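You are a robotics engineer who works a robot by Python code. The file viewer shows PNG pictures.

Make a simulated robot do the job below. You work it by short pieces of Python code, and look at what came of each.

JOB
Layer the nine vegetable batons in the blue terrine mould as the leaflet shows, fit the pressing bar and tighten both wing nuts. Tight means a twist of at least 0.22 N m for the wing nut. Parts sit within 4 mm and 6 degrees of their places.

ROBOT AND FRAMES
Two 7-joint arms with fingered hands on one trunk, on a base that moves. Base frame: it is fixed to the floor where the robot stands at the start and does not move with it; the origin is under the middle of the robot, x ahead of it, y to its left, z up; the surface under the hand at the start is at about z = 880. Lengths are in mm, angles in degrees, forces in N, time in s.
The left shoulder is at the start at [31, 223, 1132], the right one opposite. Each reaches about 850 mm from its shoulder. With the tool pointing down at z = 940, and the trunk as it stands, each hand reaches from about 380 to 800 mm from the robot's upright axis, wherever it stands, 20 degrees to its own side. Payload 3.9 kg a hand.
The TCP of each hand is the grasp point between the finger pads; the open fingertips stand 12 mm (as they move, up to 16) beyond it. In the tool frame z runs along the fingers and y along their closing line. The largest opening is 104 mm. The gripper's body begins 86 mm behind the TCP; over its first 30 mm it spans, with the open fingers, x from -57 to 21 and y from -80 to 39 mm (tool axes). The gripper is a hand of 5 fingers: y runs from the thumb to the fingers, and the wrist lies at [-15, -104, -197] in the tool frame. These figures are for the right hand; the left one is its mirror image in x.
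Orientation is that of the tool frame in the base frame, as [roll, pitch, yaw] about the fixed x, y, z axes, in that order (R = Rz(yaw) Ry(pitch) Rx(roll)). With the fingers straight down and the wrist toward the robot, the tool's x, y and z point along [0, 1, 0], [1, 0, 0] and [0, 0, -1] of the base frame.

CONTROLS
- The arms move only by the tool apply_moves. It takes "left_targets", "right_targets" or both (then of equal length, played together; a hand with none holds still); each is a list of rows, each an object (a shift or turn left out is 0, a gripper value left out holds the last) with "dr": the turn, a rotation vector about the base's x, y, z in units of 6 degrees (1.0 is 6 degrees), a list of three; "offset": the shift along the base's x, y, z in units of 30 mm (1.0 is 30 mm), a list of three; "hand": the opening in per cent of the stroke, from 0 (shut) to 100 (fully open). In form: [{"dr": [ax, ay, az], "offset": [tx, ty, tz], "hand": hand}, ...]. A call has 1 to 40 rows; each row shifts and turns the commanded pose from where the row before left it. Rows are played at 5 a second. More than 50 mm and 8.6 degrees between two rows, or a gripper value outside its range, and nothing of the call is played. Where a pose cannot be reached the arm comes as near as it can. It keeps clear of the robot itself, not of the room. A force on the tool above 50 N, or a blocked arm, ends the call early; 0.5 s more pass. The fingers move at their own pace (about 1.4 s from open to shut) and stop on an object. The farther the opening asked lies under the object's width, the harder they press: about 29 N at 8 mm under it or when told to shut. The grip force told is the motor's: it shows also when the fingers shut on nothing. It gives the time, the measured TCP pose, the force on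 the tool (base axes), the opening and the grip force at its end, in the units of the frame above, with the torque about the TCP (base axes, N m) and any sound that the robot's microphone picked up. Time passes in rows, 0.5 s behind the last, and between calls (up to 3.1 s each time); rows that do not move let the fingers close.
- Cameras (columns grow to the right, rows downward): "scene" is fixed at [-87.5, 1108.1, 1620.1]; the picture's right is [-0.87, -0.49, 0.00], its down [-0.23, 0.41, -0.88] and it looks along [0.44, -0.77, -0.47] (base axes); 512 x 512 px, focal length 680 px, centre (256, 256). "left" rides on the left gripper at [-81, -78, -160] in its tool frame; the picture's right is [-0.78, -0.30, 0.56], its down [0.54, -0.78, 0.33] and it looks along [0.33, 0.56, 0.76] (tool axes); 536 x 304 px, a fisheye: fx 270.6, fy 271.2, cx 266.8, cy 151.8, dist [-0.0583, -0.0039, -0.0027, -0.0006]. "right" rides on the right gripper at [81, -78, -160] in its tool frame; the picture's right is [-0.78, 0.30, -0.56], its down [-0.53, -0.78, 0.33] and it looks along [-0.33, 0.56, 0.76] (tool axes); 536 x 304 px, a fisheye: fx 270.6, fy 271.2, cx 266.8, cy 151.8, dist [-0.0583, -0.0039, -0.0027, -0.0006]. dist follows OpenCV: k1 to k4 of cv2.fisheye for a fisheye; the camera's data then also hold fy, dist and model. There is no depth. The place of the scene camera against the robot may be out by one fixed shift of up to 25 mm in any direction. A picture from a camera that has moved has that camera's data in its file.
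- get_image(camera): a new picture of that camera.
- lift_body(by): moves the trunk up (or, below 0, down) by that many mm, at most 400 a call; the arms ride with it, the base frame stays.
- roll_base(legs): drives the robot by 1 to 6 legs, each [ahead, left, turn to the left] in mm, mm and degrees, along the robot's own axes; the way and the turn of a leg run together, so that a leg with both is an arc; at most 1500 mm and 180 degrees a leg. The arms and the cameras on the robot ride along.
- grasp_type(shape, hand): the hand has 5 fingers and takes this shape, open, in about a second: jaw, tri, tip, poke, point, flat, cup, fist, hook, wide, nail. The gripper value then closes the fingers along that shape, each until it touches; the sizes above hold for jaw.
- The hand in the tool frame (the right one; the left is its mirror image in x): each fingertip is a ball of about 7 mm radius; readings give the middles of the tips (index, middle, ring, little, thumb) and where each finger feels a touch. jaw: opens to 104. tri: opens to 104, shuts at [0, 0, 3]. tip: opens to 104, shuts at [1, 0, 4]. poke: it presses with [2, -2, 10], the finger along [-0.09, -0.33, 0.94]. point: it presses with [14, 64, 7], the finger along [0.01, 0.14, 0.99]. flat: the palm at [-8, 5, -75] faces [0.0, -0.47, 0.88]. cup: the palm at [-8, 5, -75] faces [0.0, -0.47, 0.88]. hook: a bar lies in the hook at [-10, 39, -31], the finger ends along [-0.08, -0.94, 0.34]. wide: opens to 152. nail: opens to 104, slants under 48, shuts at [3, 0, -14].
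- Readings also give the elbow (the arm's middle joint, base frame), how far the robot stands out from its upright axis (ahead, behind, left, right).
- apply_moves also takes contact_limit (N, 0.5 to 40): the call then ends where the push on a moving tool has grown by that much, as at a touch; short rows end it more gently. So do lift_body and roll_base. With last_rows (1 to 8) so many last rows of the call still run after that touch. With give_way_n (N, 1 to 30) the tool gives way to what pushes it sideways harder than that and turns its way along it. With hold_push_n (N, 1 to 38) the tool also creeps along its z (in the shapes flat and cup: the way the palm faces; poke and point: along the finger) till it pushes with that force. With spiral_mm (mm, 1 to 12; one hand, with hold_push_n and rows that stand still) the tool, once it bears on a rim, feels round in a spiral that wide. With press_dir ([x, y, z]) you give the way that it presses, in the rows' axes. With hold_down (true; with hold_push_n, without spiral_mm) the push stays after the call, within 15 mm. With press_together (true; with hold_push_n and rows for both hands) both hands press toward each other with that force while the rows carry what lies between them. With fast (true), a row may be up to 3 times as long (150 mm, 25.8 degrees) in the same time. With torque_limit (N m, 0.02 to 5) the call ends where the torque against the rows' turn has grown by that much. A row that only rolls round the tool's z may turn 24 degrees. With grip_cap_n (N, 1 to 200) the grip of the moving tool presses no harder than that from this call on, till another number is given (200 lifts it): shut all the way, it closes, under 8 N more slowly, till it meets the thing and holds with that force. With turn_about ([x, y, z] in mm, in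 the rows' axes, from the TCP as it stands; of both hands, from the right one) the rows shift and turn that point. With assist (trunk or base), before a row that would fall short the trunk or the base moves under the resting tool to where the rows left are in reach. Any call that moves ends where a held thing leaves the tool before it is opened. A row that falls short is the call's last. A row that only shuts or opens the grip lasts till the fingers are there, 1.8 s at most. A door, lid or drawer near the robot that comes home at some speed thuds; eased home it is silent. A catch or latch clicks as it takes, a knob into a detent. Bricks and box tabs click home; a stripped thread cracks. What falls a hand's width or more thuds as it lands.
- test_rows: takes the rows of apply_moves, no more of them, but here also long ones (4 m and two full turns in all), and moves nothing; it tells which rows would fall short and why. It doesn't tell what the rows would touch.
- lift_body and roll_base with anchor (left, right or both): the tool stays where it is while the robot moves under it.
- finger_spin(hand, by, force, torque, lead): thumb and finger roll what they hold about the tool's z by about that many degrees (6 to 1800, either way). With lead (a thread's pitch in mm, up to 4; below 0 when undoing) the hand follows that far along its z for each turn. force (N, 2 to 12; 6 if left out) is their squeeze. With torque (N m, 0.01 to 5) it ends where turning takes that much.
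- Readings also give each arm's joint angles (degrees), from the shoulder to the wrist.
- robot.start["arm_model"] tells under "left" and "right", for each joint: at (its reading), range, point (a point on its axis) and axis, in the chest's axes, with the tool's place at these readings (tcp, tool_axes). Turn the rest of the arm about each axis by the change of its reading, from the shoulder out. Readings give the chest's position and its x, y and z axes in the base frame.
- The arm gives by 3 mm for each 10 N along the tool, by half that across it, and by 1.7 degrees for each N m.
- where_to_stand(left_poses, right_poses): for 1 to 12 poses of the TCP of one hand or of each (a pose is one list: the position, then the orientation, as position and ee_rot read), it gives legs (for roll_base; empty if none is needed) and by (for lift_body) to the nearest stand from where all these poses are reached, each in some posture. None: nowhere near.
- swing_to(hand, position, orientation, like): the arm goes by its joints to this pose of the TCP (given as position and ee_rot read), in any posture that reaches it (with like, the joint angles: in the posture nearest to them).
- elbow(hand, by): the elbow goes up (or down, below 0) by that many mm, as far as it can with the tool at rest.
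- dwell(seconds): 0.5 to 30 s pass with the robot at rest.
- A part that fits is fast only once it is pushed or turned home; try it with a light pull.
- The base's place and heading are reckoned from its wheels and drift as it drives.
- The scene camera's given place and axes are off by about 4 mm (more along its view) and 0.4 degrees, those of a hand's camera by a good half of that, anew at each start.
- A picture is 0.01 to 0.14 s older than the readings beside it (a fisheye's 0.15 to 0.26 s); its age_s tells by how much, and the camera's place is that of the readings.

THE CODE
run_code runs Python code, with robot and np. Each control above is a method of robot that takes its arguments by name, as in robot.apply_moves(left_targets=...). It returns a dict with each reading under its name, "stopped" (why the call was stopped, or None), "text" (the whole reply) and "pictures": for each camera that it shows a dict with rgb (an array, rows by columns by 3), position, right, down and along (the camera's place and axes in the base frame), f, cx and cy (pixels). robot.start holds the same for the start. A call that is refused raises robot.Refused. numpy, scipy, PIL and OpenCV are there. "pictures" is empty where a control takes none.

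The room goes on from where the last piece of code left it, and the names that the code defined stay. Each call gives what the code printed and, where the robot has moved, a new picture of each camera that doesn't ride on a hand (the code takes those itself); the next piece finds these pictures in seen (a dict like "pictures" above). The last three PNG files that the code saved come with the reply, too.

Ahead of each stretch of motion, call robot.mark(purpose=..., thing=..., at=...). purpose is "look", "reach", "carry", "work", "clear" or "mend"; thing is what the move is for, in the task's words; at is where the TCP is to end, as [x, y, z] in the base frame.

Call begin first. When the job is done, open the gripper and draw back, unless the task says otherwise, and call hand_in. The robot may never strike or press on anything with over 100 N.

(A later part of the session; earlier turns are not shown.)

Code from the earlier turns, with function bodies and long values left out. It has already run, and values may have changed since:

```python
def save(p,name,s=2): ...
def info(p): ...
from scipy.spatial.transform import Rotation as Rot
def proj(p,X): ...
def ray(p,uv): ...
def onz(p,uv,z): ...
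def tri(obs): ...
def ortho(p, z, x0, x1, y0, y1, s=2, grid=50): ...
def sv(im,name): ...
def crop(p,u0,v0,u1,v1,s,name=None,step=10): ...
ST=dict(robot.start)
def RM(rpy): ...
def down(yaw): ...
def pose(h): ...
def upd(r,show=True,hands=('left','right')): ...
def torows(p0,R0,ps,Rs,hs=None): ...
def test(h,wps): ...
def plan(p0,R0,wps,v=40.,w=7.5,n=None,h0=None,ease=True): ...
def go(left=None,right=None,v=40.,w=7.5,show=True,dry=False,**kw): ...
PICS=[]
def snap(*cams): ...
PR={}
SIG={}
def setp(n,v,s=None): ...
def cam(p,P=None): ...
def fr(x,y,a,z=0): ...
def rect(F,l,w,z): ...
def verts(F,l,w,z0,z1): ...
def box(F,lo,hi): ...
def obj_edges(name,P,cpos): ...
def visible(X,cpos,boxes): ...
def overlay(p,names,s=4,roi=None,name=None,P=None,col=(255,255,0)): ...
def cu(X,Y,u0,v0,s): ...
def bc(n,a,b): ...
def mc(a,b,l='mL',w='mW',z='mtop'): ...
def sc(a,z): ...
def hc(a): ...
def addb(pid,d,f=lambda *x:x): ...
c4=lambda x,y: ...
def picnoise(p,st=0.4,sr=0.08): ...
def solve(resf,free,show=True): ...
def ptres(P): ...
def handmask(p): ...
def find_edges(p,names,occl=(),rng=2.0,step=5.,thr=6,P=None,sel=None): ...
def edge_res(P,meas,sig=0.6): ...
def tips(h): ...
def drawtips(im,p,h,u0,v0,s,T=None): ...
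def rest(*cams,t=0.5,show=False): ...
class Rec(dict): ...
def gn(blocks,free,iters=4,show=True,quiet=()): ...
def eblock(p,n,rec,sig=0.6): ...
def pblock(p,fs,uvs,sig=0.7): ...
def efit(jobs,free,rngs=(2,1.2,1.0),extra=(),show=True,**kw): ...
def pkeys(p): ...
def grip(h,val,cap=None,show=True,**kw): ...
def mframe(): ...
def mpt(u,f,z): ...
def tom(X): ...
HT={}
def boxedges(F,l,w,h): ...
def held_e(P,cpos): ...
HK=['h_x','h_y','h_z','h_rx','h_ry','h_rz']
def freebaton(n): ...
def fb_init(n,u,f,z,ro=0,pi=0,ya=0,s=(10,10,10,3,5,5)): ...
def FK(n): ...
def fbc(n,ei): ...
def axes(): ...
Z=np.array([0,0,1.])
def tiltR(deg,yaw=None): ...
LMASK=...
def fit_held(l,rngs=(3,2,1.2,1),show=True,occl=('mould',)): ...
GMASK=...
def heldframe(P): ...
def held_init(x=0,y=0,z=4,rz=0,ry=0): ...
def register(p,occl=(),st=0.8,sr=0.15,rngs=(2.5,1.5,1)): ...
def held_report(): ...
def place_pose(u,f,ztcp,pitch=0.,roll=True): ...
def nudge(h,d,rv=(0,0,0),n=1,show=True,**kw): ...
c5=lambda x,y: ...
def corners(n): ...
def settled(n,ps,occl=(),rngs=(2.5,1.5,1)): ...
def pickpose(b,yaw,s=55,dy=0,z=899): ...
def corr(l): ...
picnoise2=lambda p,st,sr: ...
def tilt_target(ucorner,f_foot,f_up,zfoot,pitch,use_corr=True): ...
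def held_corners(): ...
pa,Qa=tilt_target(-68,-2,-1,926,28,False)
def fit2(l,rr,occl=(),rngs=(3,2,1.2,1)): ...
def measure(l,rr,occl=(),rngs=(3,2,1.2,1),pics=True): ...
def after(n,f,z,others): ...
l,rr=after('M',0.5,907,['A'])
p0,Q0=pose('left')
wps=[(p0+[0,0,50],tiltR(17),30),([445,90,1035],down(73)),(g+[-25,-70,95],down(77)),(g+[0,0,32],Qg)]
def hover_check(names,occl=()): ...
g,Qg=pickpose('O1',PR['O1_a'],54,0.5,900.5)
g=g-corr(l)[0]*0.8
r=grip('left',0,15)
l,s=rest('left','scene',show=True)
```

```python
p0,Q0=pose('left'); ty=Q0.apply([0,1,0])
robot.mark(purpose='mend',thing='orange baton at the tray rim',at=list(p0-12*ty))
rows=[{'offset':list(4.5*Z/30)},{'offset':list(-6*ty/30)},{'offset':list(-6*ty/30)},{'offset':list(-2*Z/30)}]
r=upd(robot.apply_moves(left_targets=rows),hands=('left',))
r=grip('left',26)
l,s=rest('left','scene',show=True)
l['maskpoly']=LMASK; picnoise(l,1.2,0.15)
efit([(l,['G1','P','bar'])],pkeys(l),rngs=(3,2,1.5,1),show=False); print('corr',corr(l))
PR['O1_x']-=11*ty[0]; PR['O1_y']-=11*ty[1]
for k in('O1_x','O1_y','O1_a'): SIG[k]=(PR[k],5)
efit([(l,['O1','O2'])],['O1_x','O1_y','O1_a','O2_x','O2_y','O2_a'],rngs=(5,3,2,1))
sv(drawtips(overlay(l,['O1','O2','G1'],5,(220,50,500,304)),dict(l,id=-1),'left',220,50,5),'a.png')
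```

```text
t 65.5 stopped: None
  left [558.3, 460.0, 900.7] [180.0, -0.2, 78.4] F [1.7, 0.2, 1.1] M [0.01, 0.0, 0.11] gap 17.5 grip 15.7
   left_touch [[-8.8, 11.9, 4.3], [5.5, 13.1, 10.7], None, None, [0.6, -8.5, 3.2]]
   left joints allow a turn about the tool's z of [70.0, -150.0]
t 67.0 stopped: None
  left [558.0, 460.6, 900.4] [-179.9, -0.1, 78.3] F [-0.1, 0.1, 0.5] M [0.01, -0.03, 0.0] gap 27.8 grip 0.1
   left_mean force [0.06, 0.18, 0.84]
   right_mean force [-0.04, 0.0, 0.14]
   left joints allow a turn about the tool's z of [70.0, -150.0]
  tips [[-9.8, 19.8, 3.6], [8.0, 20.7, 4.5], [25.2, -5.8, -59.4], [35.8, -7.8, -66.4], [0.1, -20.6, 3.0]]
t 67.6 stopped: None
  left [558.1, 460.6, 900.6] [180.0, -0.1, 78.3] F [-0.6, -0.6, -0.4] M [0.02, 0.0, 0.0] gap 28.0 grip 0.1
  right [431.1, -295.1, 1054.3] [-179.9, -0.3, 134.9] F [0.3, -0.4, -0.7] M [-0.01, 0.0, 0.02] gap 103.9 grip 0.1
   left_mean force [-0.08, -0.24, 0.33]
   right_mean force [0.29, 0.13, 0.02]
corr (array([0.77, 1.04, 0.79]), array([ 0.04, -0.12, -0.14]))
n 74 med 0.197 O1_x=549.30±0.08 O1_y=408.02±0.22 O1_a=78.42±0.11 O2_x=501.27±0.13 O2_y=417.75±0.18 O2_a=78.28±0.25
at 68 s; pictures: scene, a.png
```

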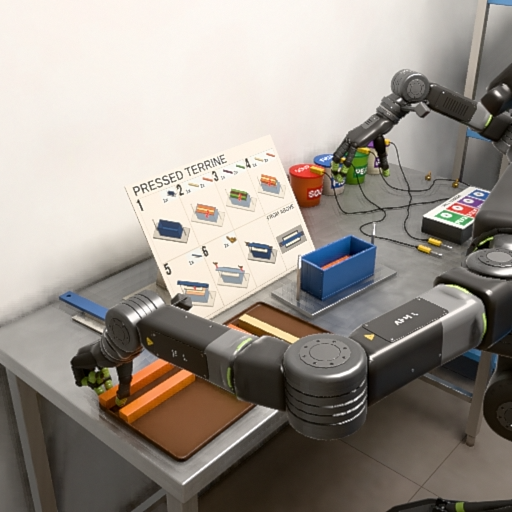

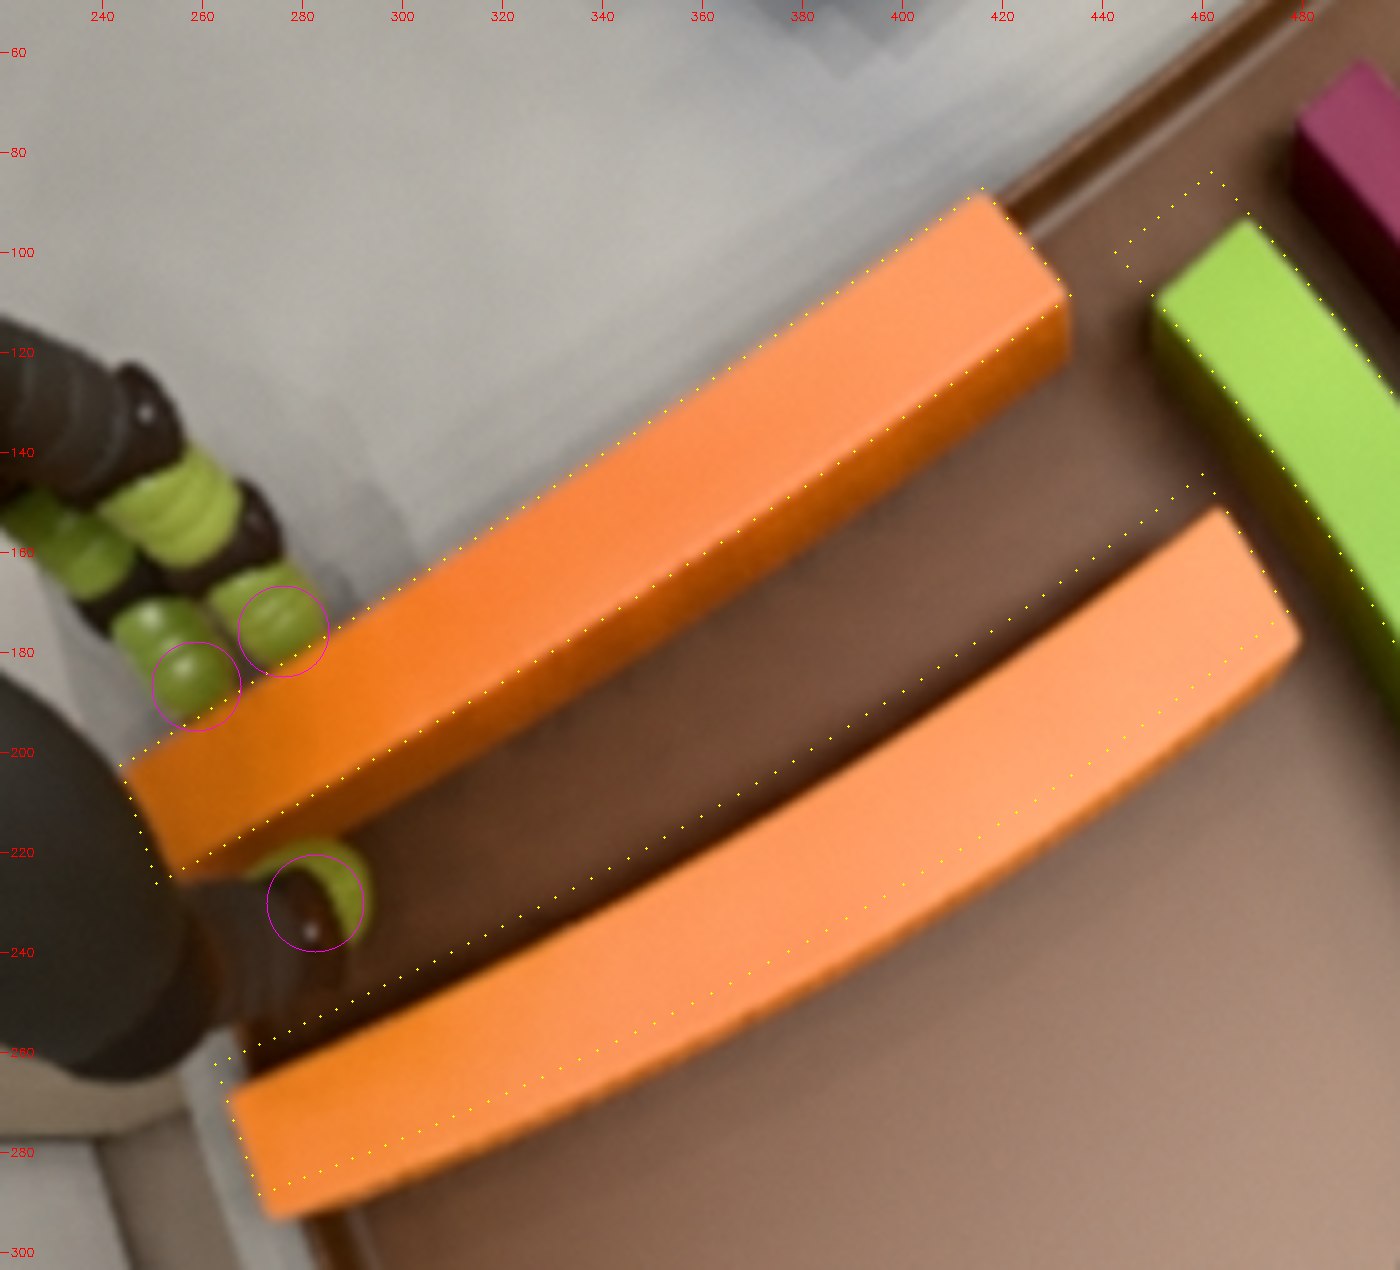

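```python
p0,Q0=pose('left')
c=np.array([PR['O1_x'],PR['O1_y'],0])-corr(l)[0]; off=(c-p0)@ty; print('lateral offset',off)
r=nudge('left',4.3*Z+off*ty)
r=grip('left',0,6)
assert r['left_position'][2]>903.5 and abs(r['left_mean force'][2])<1.5
rows=[{'offset':list((-4*ty+0.5*Z)/30)},{'offset':list(-7*ty/30)},{'offset':list(-4.5*ty/30)}]
r=upd(robot.apply_moves(left_targets=rows),hands=('left',))
r=grip('left',25)
l,s=rest('left','scene',show=True)
sv(drawtips(overlay(l,['O1','O2','G1'],4,(170,0,536,304)),dict(l,id=-1),'left',170,0,4),'a.png')
overlay(s,['O1','O2','G1','bar','mould'],4,(50,220,410,470),'b.png')
```

```text
lateral offset -0.07266620307166492
t 68.2 stopped: None
  left [557.8, 460.1, 905.3] [180.0, -0.2, 78.3] F [-0.5, 0.8, 0.1] M [-0.03, 0.0, 0.0] gap 28.0 grip 0.0
   left joints allow a turn about the tool's z of [70.0, -150.0]
t 69.3 stopped: None
  left [557.7, 460.2, 905.2] [180.0, -0.1, 78.3] F [-0.1, -0.4, 0.7] M [-0.01, 0.0, 0.03] gap 17.3 grip 6.3
   left_mean force [0.17, -0.23, 0.47]
   left_touch [[-9.3, 9.3, 3.2], [9.1, 7.6, 4.6], None, None, [0.1, -11.7, 2.9]]
   right_mean force [0.1, -0.14, 0.11]
   left joints allow a turn about the tool's z of [70.0, -150.0]
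  tips [[-9.5, 14.5, 4.5], [9.0, 14.0, 3.3], [25.0, -6.6, -57.4], [36.2, -8.3, -63.7], [0.1, -17.2, 2.6]]
t 70.5 stopped: None
  left [543.6, 464.0, 904.8] [180.0, -0.2, 78.3] F [0.0, -0.4, 0.2] M [-0.02, 0.02, 0.02] gap 15.9 grip 6.4
   left_touch [[-8.8, 7.6, 3.9], [8.3, 8.3, 2.8], None, None, [0.0, -12.3, 2.8]]
   left joints allow a turn about the tool's z of [80.0, -160.0]
t 71.8 stopped: None
  left [543.7, 463.9, 905.0] [180.0, -0.2, 78.3] F [-0.6, -0.3, -0.2] M [0.02, 0.02, -0.04] gap 25.8 grip 0.0
   left_mean force [0.26, -0.21, 0.2]
   right_mean force [-0.16, -0.07, 0.03]
   left joints allow a turn about the tool's z of [80.0, -160.0]
  tips [[-9.1, 20.1, 4.8], [8.3, 19.9, 4.1], [24.6, -7.0, -62.5], [36.8, -5.5, -68.7], [1.8, -22.3, 3.1]]
t 72.3 stopped: None
  left [543.7, 463.9, 905.0] [-179.9, -0.2, 78.3] F [-0.6, 0.1, 0.1] M [-0.02, 0.02, 0.01] gap 26.2 grip 0.0
  right [431.0, -295.1, 1054.3] [-179.9, -0.3, 134.9] F [0.6, -0.6, -0.6] M [0.03, -0.01, -0.01] gap 103.9 grip 0.1
   left_mean force [0.56, -0.28, 0.05]
   right_mean force [-0.1, -0.02, 0.04]
at 72 s; pictures: scene, a.png, b.png
```

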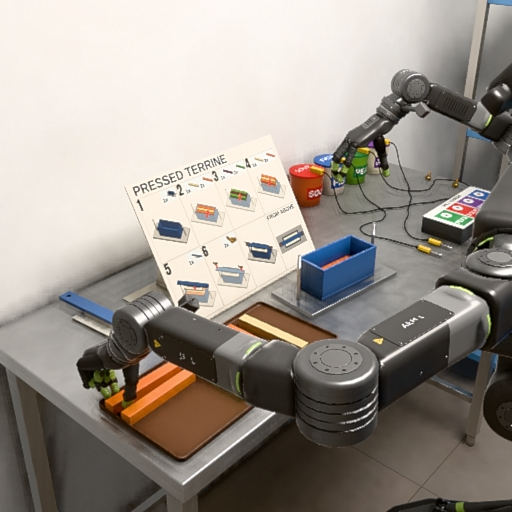

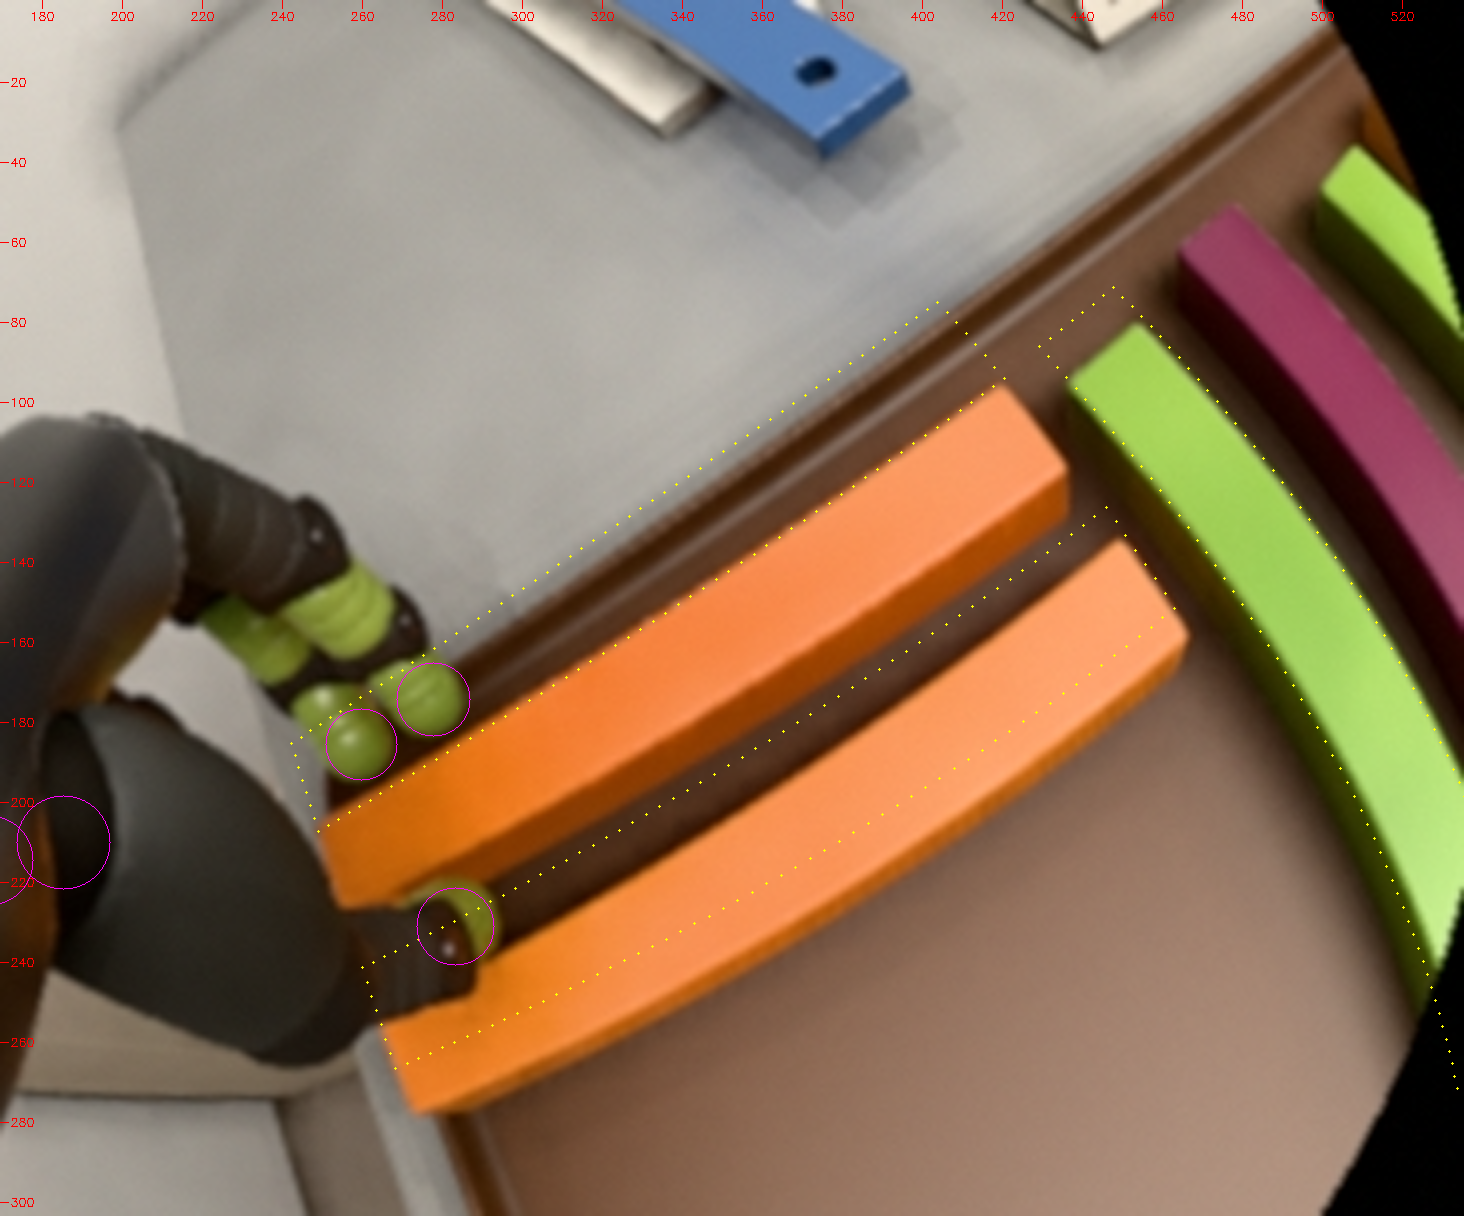

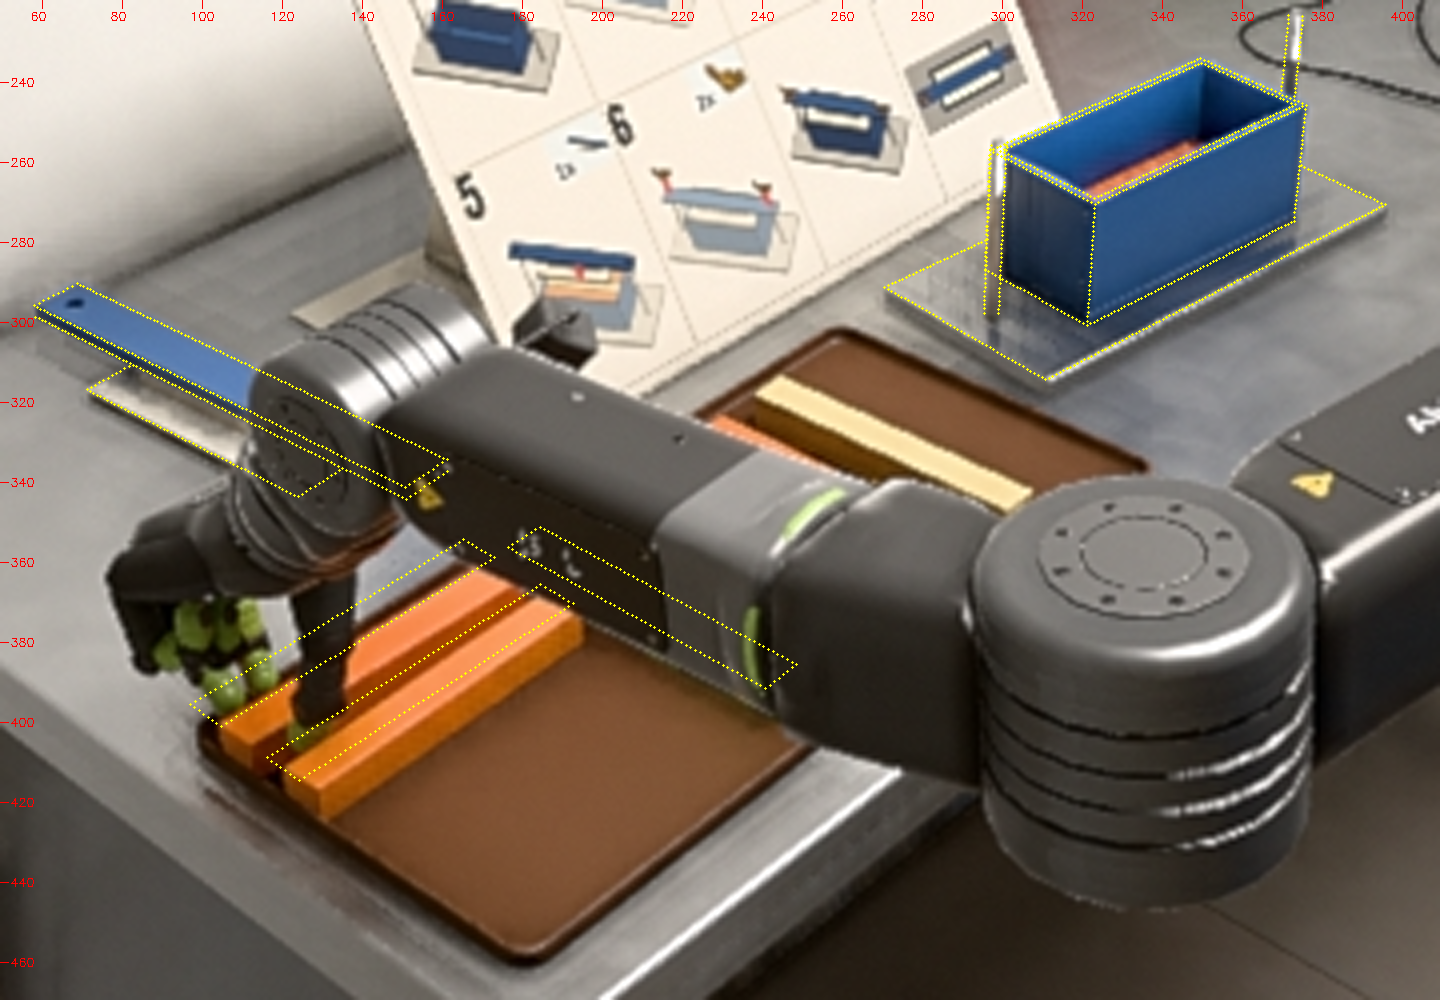

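```python
l['maskpoly']=LMASK; picnoise(l,1.0,0.12)
efit([(l,['bar'])],pkeys(l),rngs=(3,2,1.5,1),show=False); print('corr',corr(l))
# the tray turned about its right end
ang=1.6; piv=np.array([430,70.]); Rz=Rot.from_euler('z',ang,degrees=True).as_matrix()[:2,:2]
for b in('G1','P','G2','O4','Y1'):
    x,y=piv+Rz@(np.array([PR[b+'_x'],PR[b+'_y']])-piv); setp(b+'_x',x,2); setp(b+'_y',y,2); setp(b+'_a',PR[b+'_a']+ang,1)
setp('O1_x',533,5);setp('O1_y',411,5);setp('O2_x',494.5,5);setp('O2_y',418.5,5)
BK=lambda bs:[b+k for b in bs for k in('_x','_y','_a')]
efit([(l,['O1','O2','G1','P'])],BK(['O1','O2','G1','P']),rngs=(5,3,2,1))
overlay(l,['O1','O2','G1','P','G2'],4,(170,0,536,304),'a.png')
p0,Q0=pose('left'); d=np.array([PR['O1_x'],PR['O1_y'],0])-corr(l)[0]-p0; print('centre in tool',Q0.inv().apply(d))
off=d@ty
r=go(left=[(p0+(off+0.5)*ty+[0,0,898.7-p0[2]],Q0)],v=8,contact_limit=3)
r=grip('left',0,15)
```

```text
corr (array([-0.21, -0.69,  0.5 ]), array([-0.03, -0.01, -0.02]))
n 186 med 0.103 O1_x=530.54±0.08 O1_y=411.80±0.22 O1_a=77.69±0.10 O2_x=493.88±0.07 O2_y=418.82±0.18 O2_a=80.04±0.09 G1_x=439.80±0.23 G1_y=330.25±0.12 G1_a=-8.50±0.17 P_x=439.91±0.28 P_y=294.53±0.25 P_a=-10.56±0.32
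centre in tool [-56.13  -0.68 905.31]
t 73.2 stopped: None
  left [538.2, 465.5, 898.9] [180.0, -0.2, 78.3] F [0.2, 0.3, -0.7] M [0.03, 0.01, 0.01] gap 26.7 grip 0.0
   left joints allow a turn about the tool's z of [80.0, -170.0]
t 74.5 stopped: None
  left [538.3, 465.3, 898.6] [180.0, -0.1, 78.3] F [0.1, -0.8, 0.4] M [0.0, 0.0, -0.01] gap 16.8 grip 15.8
   left_mean force [0.03, -0.29, 0.21]
   left_touch [[-7.9, 8.9, 3.3], [8.8, 8.6, 2.7], None, None, [-0.5, -11.3, 2.2]]
   right_mean force [-0.01, 0.03, 0.06]
   left joints allow a turn about the tool's z of [80.0, -170.0]
  tips [[-8.0, 12.8, 3.7], [8.9, 12.7, 3.8], [25.5, -6.8, -60.6], [36.0, -7.1, -66.2], [-0.1, -16.0, 1.9]]
at 75 s; pictures: scene, a.png
```

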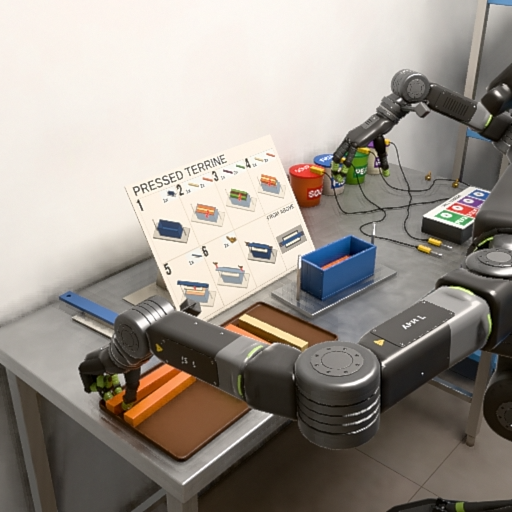

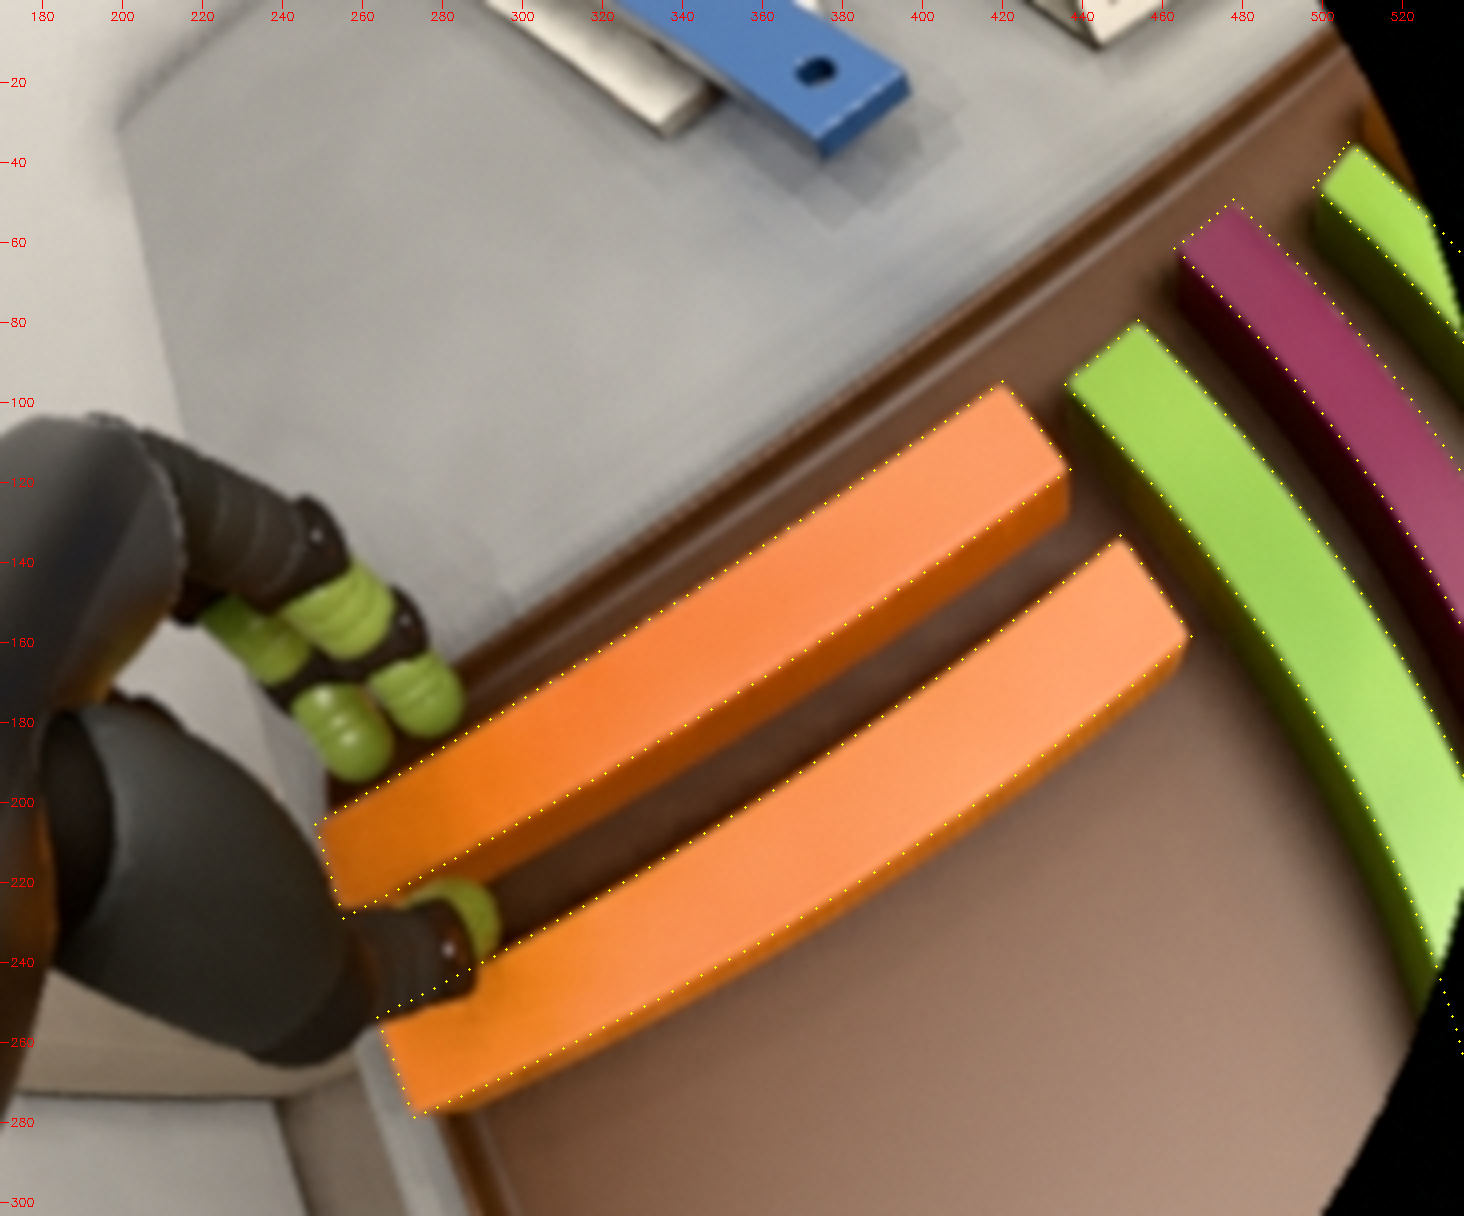

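```python
held_init(-56,-1,4.5,0,3)
pa,Qa=tilt_target(-66,-18.5,-19,929,29,False); print(tom(pa),Qa.as_euler('xyz',degrees=True))
p0,Q0=pose('left')
robot.mark(purpose='carry',thing='orange baton',at=list(mpt(38,-22,978)))
wps=[(p0+[-1,0,45],Q0),([500,390,1015],down(77)),([440,190,1052],down(73)),(mpt(75,-19,1046),tiltR(6)),(pa+[0,0,18],tiltR(19)),(pa,Qa)]
r=go(left=wps,w=7)
l,rr=rest('left','right',show=True)
measure(l,rr,['A','M'])
```

```text
[  51.45  -17.93 1005.3 ] [180.   -26.    71.27]
t 79.4 stopped: None
  left [396.5, -22.6, 1004.2] [180.0, -25.8, 71.0] F [-0.4, -0.3, -1.0] M [0.01, 0.01, -0.02] gap 15.9 grip 15.0
   left_touch [[-8.1, 8.8, 3.7], [8.6, 9.3, 2.4], None, None, [1.7, -10.5, 3.6]]
   left joints allow a turn about the tool's z of [180.0, -70.0]
t 79.9 stopped: None
  left [396.6, -22.7, 1004.3] [180.0, -25.9, 71.1] F [0.3, -0.3, -0.6] M [0.01, -0.01, 0.02] gap 15.9 grip 15.4
  right [431.1, -297.1, 1052.6] [-180.0, -0.3, 134.9] F [-0.3, -0.3, 0.3] M [0.02, -0.01, -0.01] gap 103.9 grip 0.1
   left_mean force [0.29, 0.31, -0.52]
   left_touch [[-7.8, 9.5, 5.0], [8.1, 9.5, 3.0], None, None, [0.6, -11.1, 3.2]]
   right_mean force [-0.31, 0.42, 0.23]
 reg left [-0.63 -0.74  0.88  0.08 -0.06  0.  ]
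 reg right [-0.28  0.19 -0.2  -0.23  0.05 -0.06]
 tcp corr (u,f,z) [0.35 1.55 0.28]
n 211 med 0.186 h_x=-57.58±0.19 h_y=-0.35±0.18 h_z=5.16±0.44 h_rx=-0.52±0.32 h_ry=3.83±0.31 h_rz=0.27±0.12
 held centre(u,f,z) [  5.27 -14.33 971.36] ends [  70.38  -14.02 1008.58] [-59.83 -14.63 934.13] roll(far side up) 0.4
  foot: top corner u -64.8, bottom edge u -54.8 z 925.4, f -14.5 | upper: bottom edge u 75.4 z 999.9 f -13.9
at 80 s; pictures: scene, a.png, b.png
```

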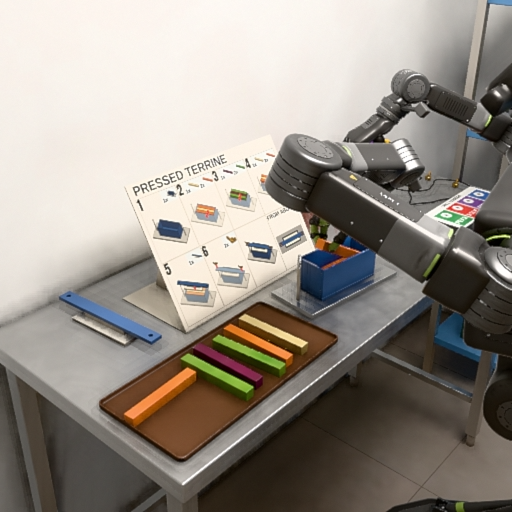

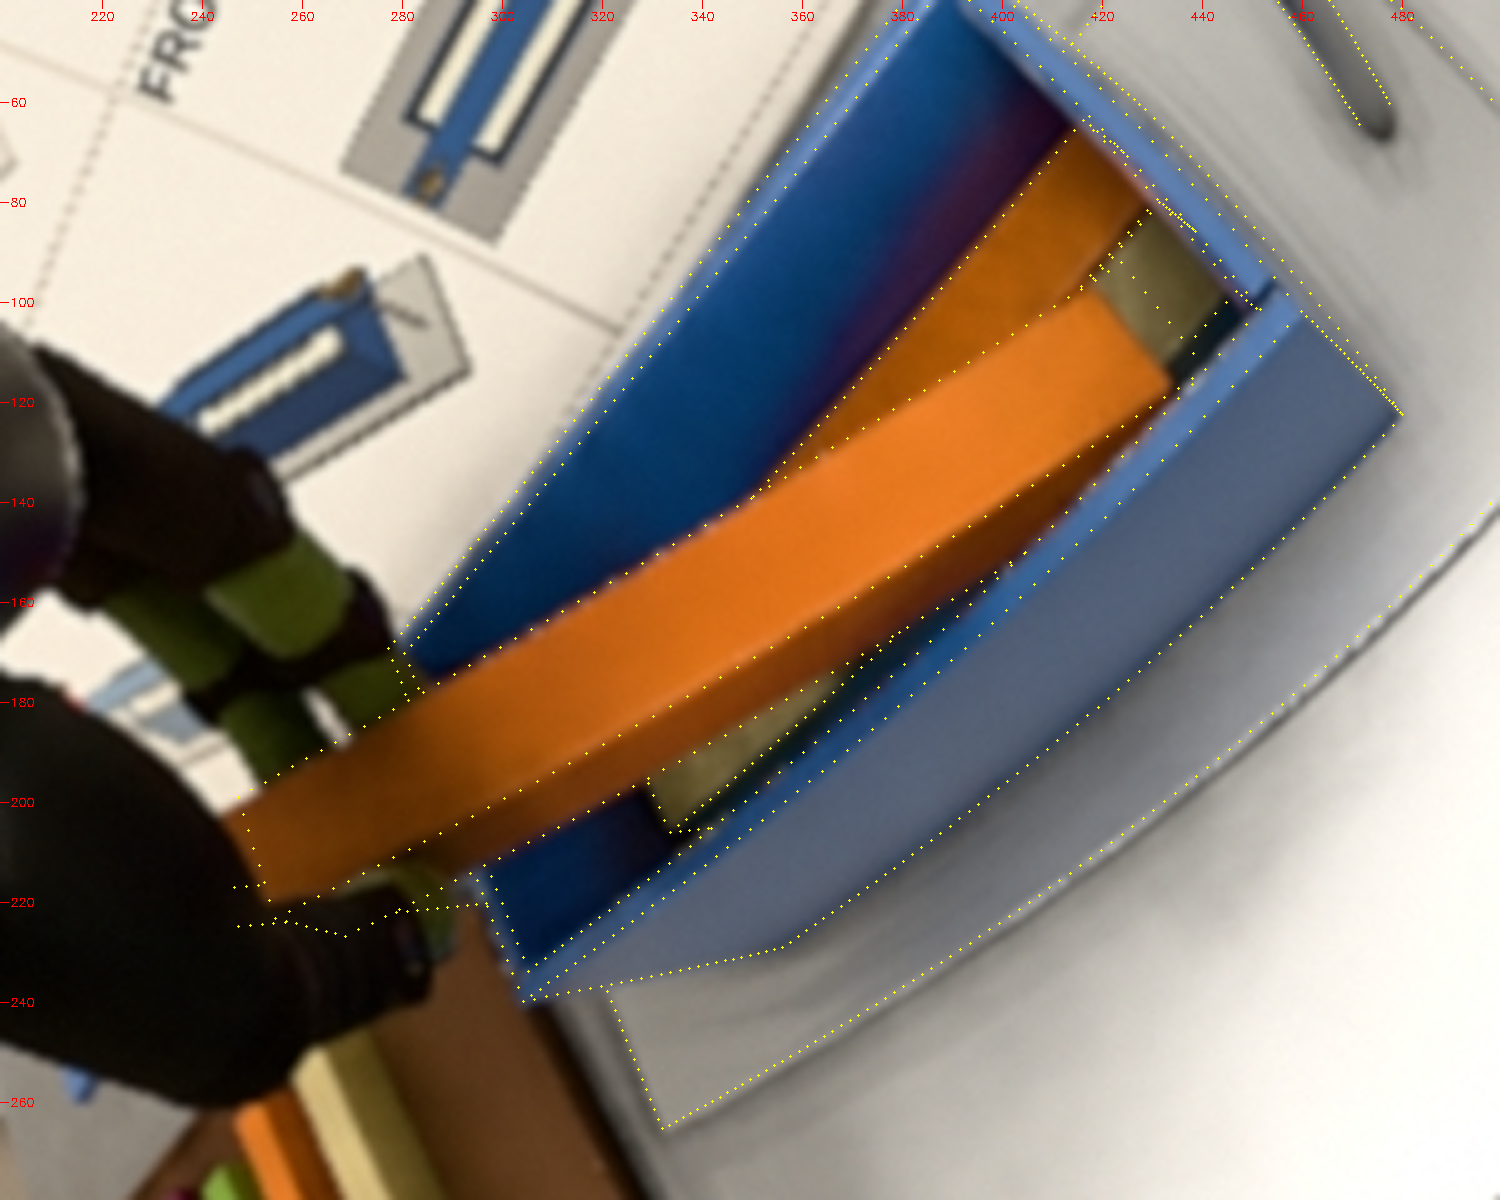

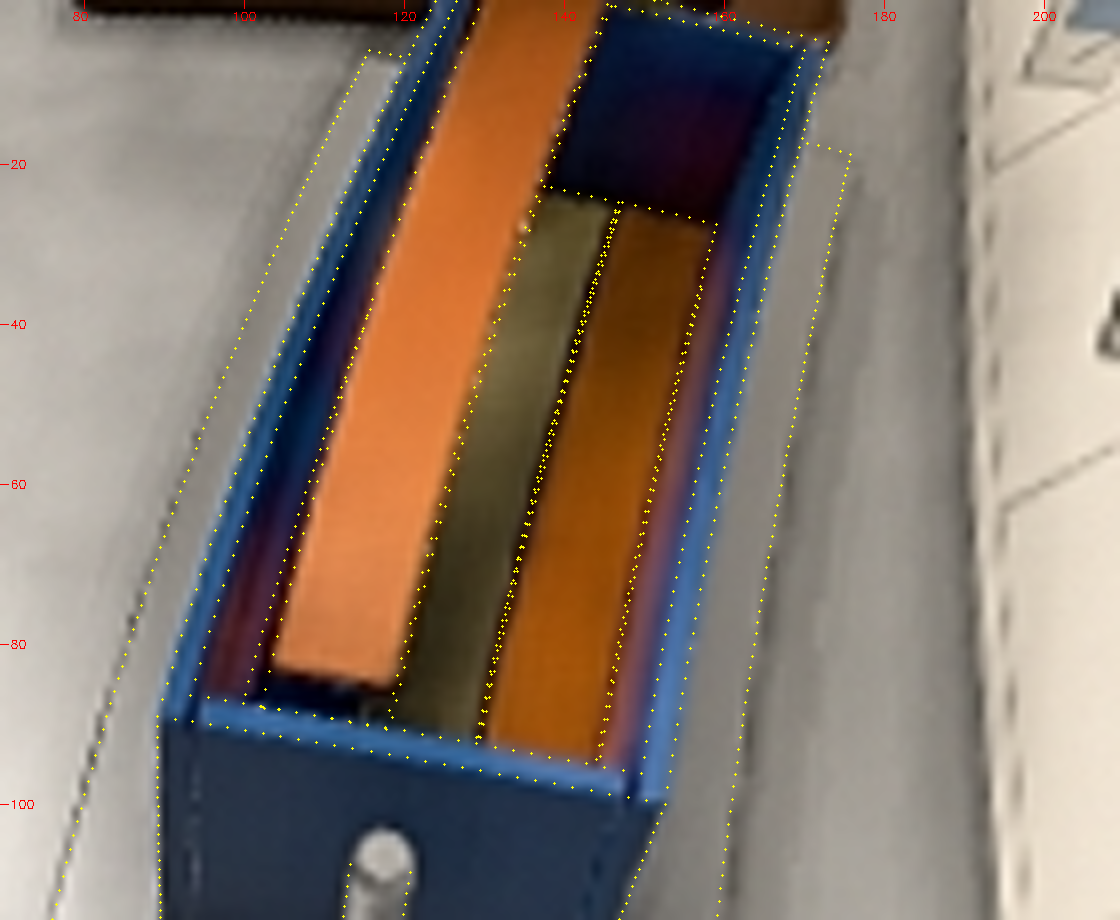

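```python
def fit_multi(l,rr,occl,xs,ry=3):
    best=None
    for x in xs:
        held_init(x,-0.3,4.8,0,ry); SIG['h_x']=(np.mean(xs),5)
        for rg in (3,2,1.2):
            bl=[]
            for p,sel in((l,None),(rr,{'held':[0,1,2,3]})):
                for n,rec in find_edges(p,['held'],['mould']+list(occl),rng=rg,step=2.5,sel=sel).items(): bl.append(eblock(p,n,rec))
            gn(bl,HK,2,False)
        sc=0
        for p,sel in((l,None),(rr,{'held':[0,1,2,3]})):
            rec=find_edges(p,['held'],['mould']+list(occl),rng=1.2,step=2.5,sel=sel).get('held')
            if rec is None: continue
            r_=eblock(p,'held',rec)[0](PR); w=np.where(rec[:,0]%2==1,5,1)
            sc+=(w*np.exp(-0.5*(r_/0.5)**2)).sum()
        if best is None or sc>best[0]: best=(sc,[PR[k] for k in HK])
    for k,v in zip(HK,best[1]): PR[k]=v
    SIG['h_x']=(PR['h_x'],1)
def measure(l,rr,occl=(),rngs=(2,1.2,1),pics=True,xs=None):
    HT['tcp']=l['tcp']; l['maskpoly']=GMASK
    register(l,['held']+list(occl)); register(rr,['held']+list(occl))
    d,rv=corr(l); p,Q=l['tcp']; HT['tcp']=(p+d,Rot.from_rotvec(rv,degrees=True)*Q); HT['read']=l['tcp']
    print(' tcp corr (u,f,z)',tom(HT['tcp'][0])-tom(p))
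    if xs: fit_multi(l,rr,occl,xs)
    fit2(l,rr,occl,rngs); held_report(); held_corners()
    if pics:
        overlay(l,['held','mould']+list(occl),5,(200,40,500,280),'a.png'); overlay(rr,['held','mould']+list(occl),8,(70,0,210,115),'b.png')
measure(l,rr,['A','M'],xs=(-50,-53,-56))
```

```text
reg left [-0.59 -0.74  0.91  0.08 -0.07  0.  ]
 reg right [-0.28  0.19 -0.2  -0.23  0.05 -0.06]
 tcp corr (u,f,z) [0.35 1.57 0.24]
n 206 med 0.192 h_x=-51.43±0.16 h_y=-0.35±0.18 h_z=5.10±0.44 h_rx=-0.54±0.32 h_ry=3.94±0.32 h_rz=0.26±0.13
 held centre(u,f,z) [ 10.63 -14.28 974.34] ends [  75.66  -13.99 1011.7 ] [-54.4  -14.57 936.98] roll(far side up) 0.4
  foot: top corner u -59.4, bottom edge u -49.4 z 928.3, f -14.5 | upper: bottom edge u 80.7 z 1003.0 f -13.9
at 80 s; pictures: a.png, b.png
```

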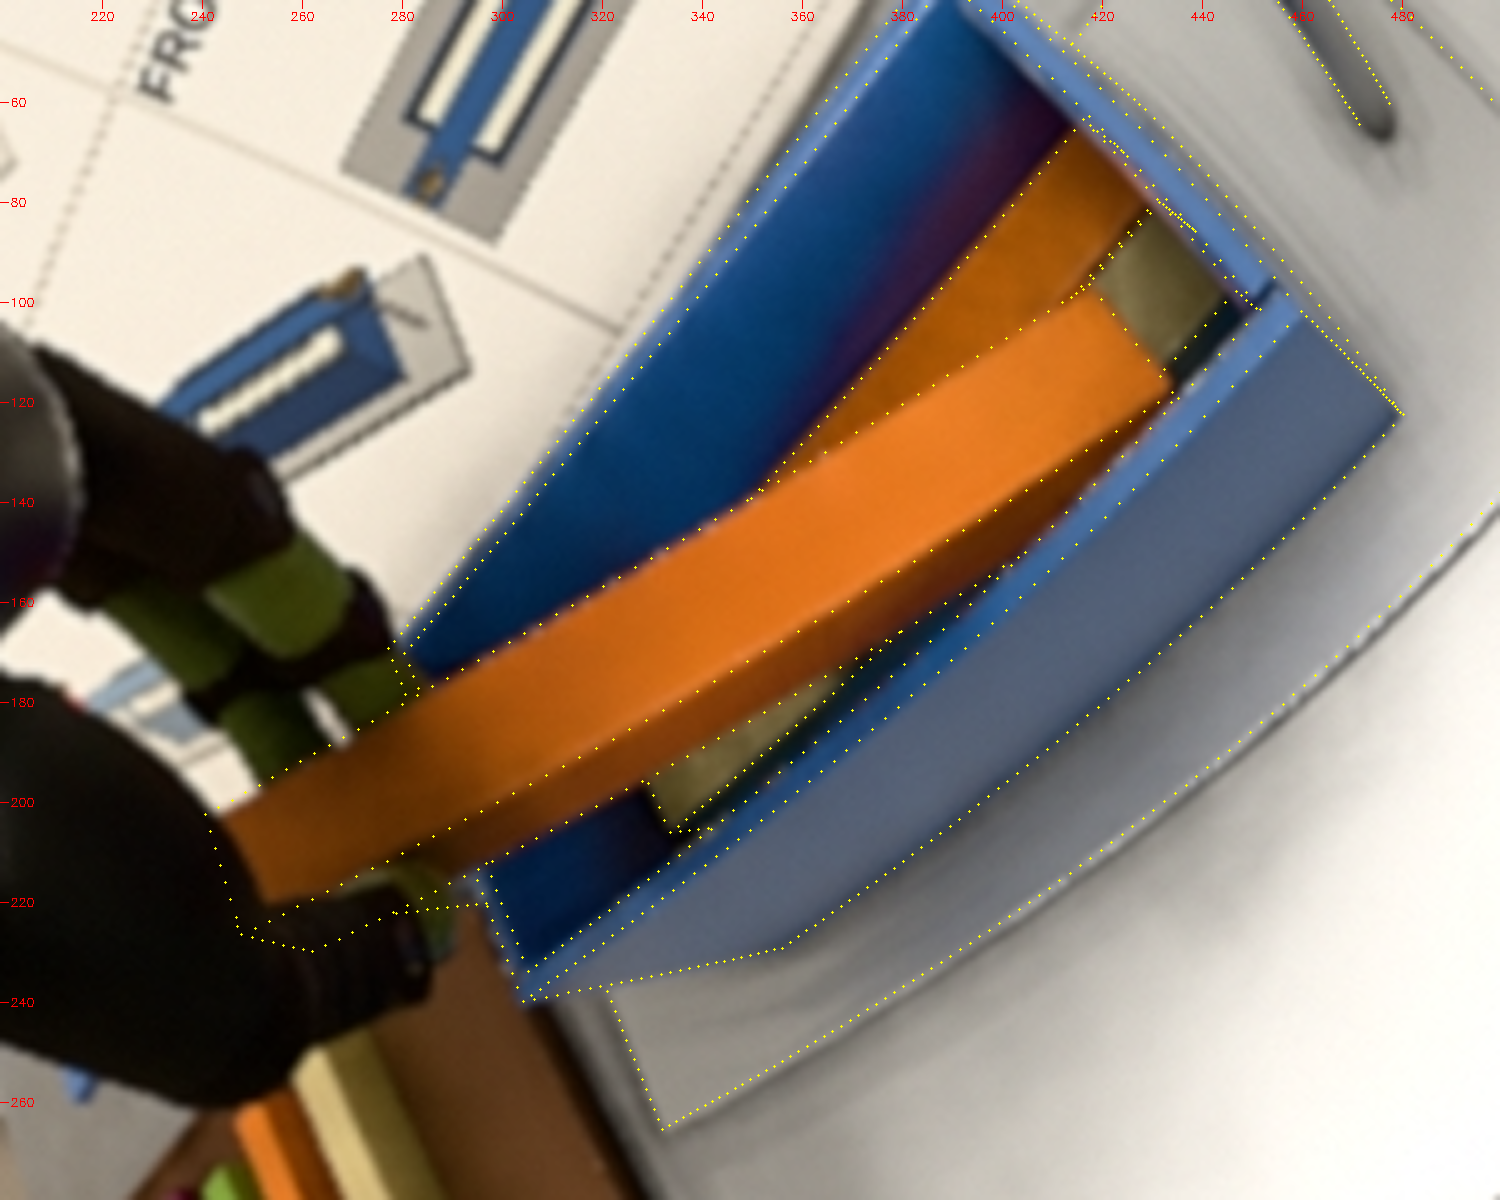

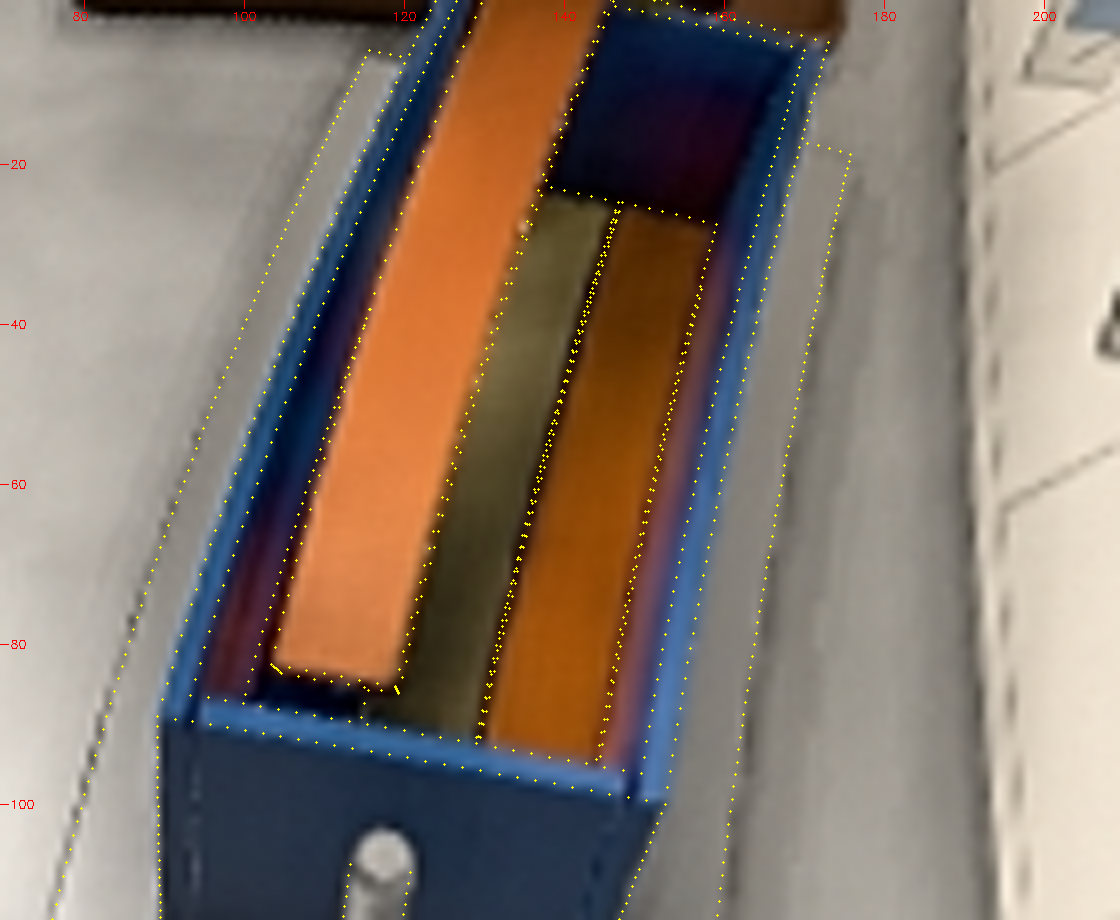

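```python
w1=tilt_target(-66,-24.5,-21,924,30); w2=tilt_target(-72,-24.5,-21.3,910,30.3); w3=tilt_target(-75.5,-23.5,-21.6,900.5,30.5)
print(tom(w3[0]))
robot.mark(purpose='carry',thing='orange baton',at=list(w3[0]))
r=go(left=[w1,w2,w3],v=8,contact_limit=3)
l,rr=rest('left','right',show=True)
measure(l,rr,['A','M']); print(tom(tips('left'))[[0,1,4]])
```

```text
[ 35.88 -23.1  977.6 ]
t 81.7 stopped: stopped in row 5 (left hand): the force on the tool changed by as much as was asked; the commanded pose now lies on the row's line, as far along as the tool got
  left [384.8, -31.6, 989.8] [-179.6, -26.4, 70.1] F [2.3, 0.1, -0.5] M [-0.01, -0.09, 0.04] gap 14.7 grip 14.7
   left_touch [[-9.3, 10.7, 3.2], [9.2, 9.5, 3.8], None, None, [-0.1, -10.9, 3.2]]
   left joints allow a turn about the tool's z of [180.0, -60.0]
   stopped in row 5 (left hand) the force on the tool changed by as much as was asked; the commanded pose now lies on the row's line, as far along as the tool got
t 82.2 stopped: None
  left [384.8, -31.5, 989.8] [-179.5, -26.3, 70.1] F [2.5, -0.7, -0.4] M [-0.03, -0.1, 0.05] gap 14.5 grip 15.0
  right [431.4, -297.9, 1053.4] [180.0, -0.3, 134.9] F [0.0, -1.1, 0.5] M [-0.01, 0.01, 0.02] gap 103.9 grip 0.1
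   left_mean force [2.96, -0.61, -0.36]
   left_touch [[-9.3, 10.7, 4.3], [8.5, 9.0, 3.5], None, None, [-0.4, -11.0, 2.2]]
   right_mean force [0.07, 0.34, -0.3]
 reg left [-0.12 -0.55 -0.57  0.18  0.01 -0.05]
 reg right [-0.19  0.25 -0.29 -0.2   0.06 -0.07]
 tcp corr (u,f,z) [-0.99  0.65  0.37]
n 42 med 0.121 h_x=-51.45±1.00 h_y=0.79±0.22 h_z=4.60±0.58 h_rx=-0.96±0.92 h_ry=1.16±0.58 h_rz=3.03±0.22
 held centre(u,f,z) [ -4.04 -25.69 962.41] ends [ 62.38 -20.55 996.85] [-70.47 -30.83 927.97] roll(far side up) -0.8
  foot: top corner u -75.1, bottom edge u -65.9 z 919.0, f -30.6 | upper: bottom edge u 67.0 z 987.9 f -20.4
[[ 33.77 -10.45 983.11]
 [ 49.96 -11.18 990.55]
 [ 40.63 -38.94 986.88]]
at 82 s; pictures: scene, a.png, b.png
```

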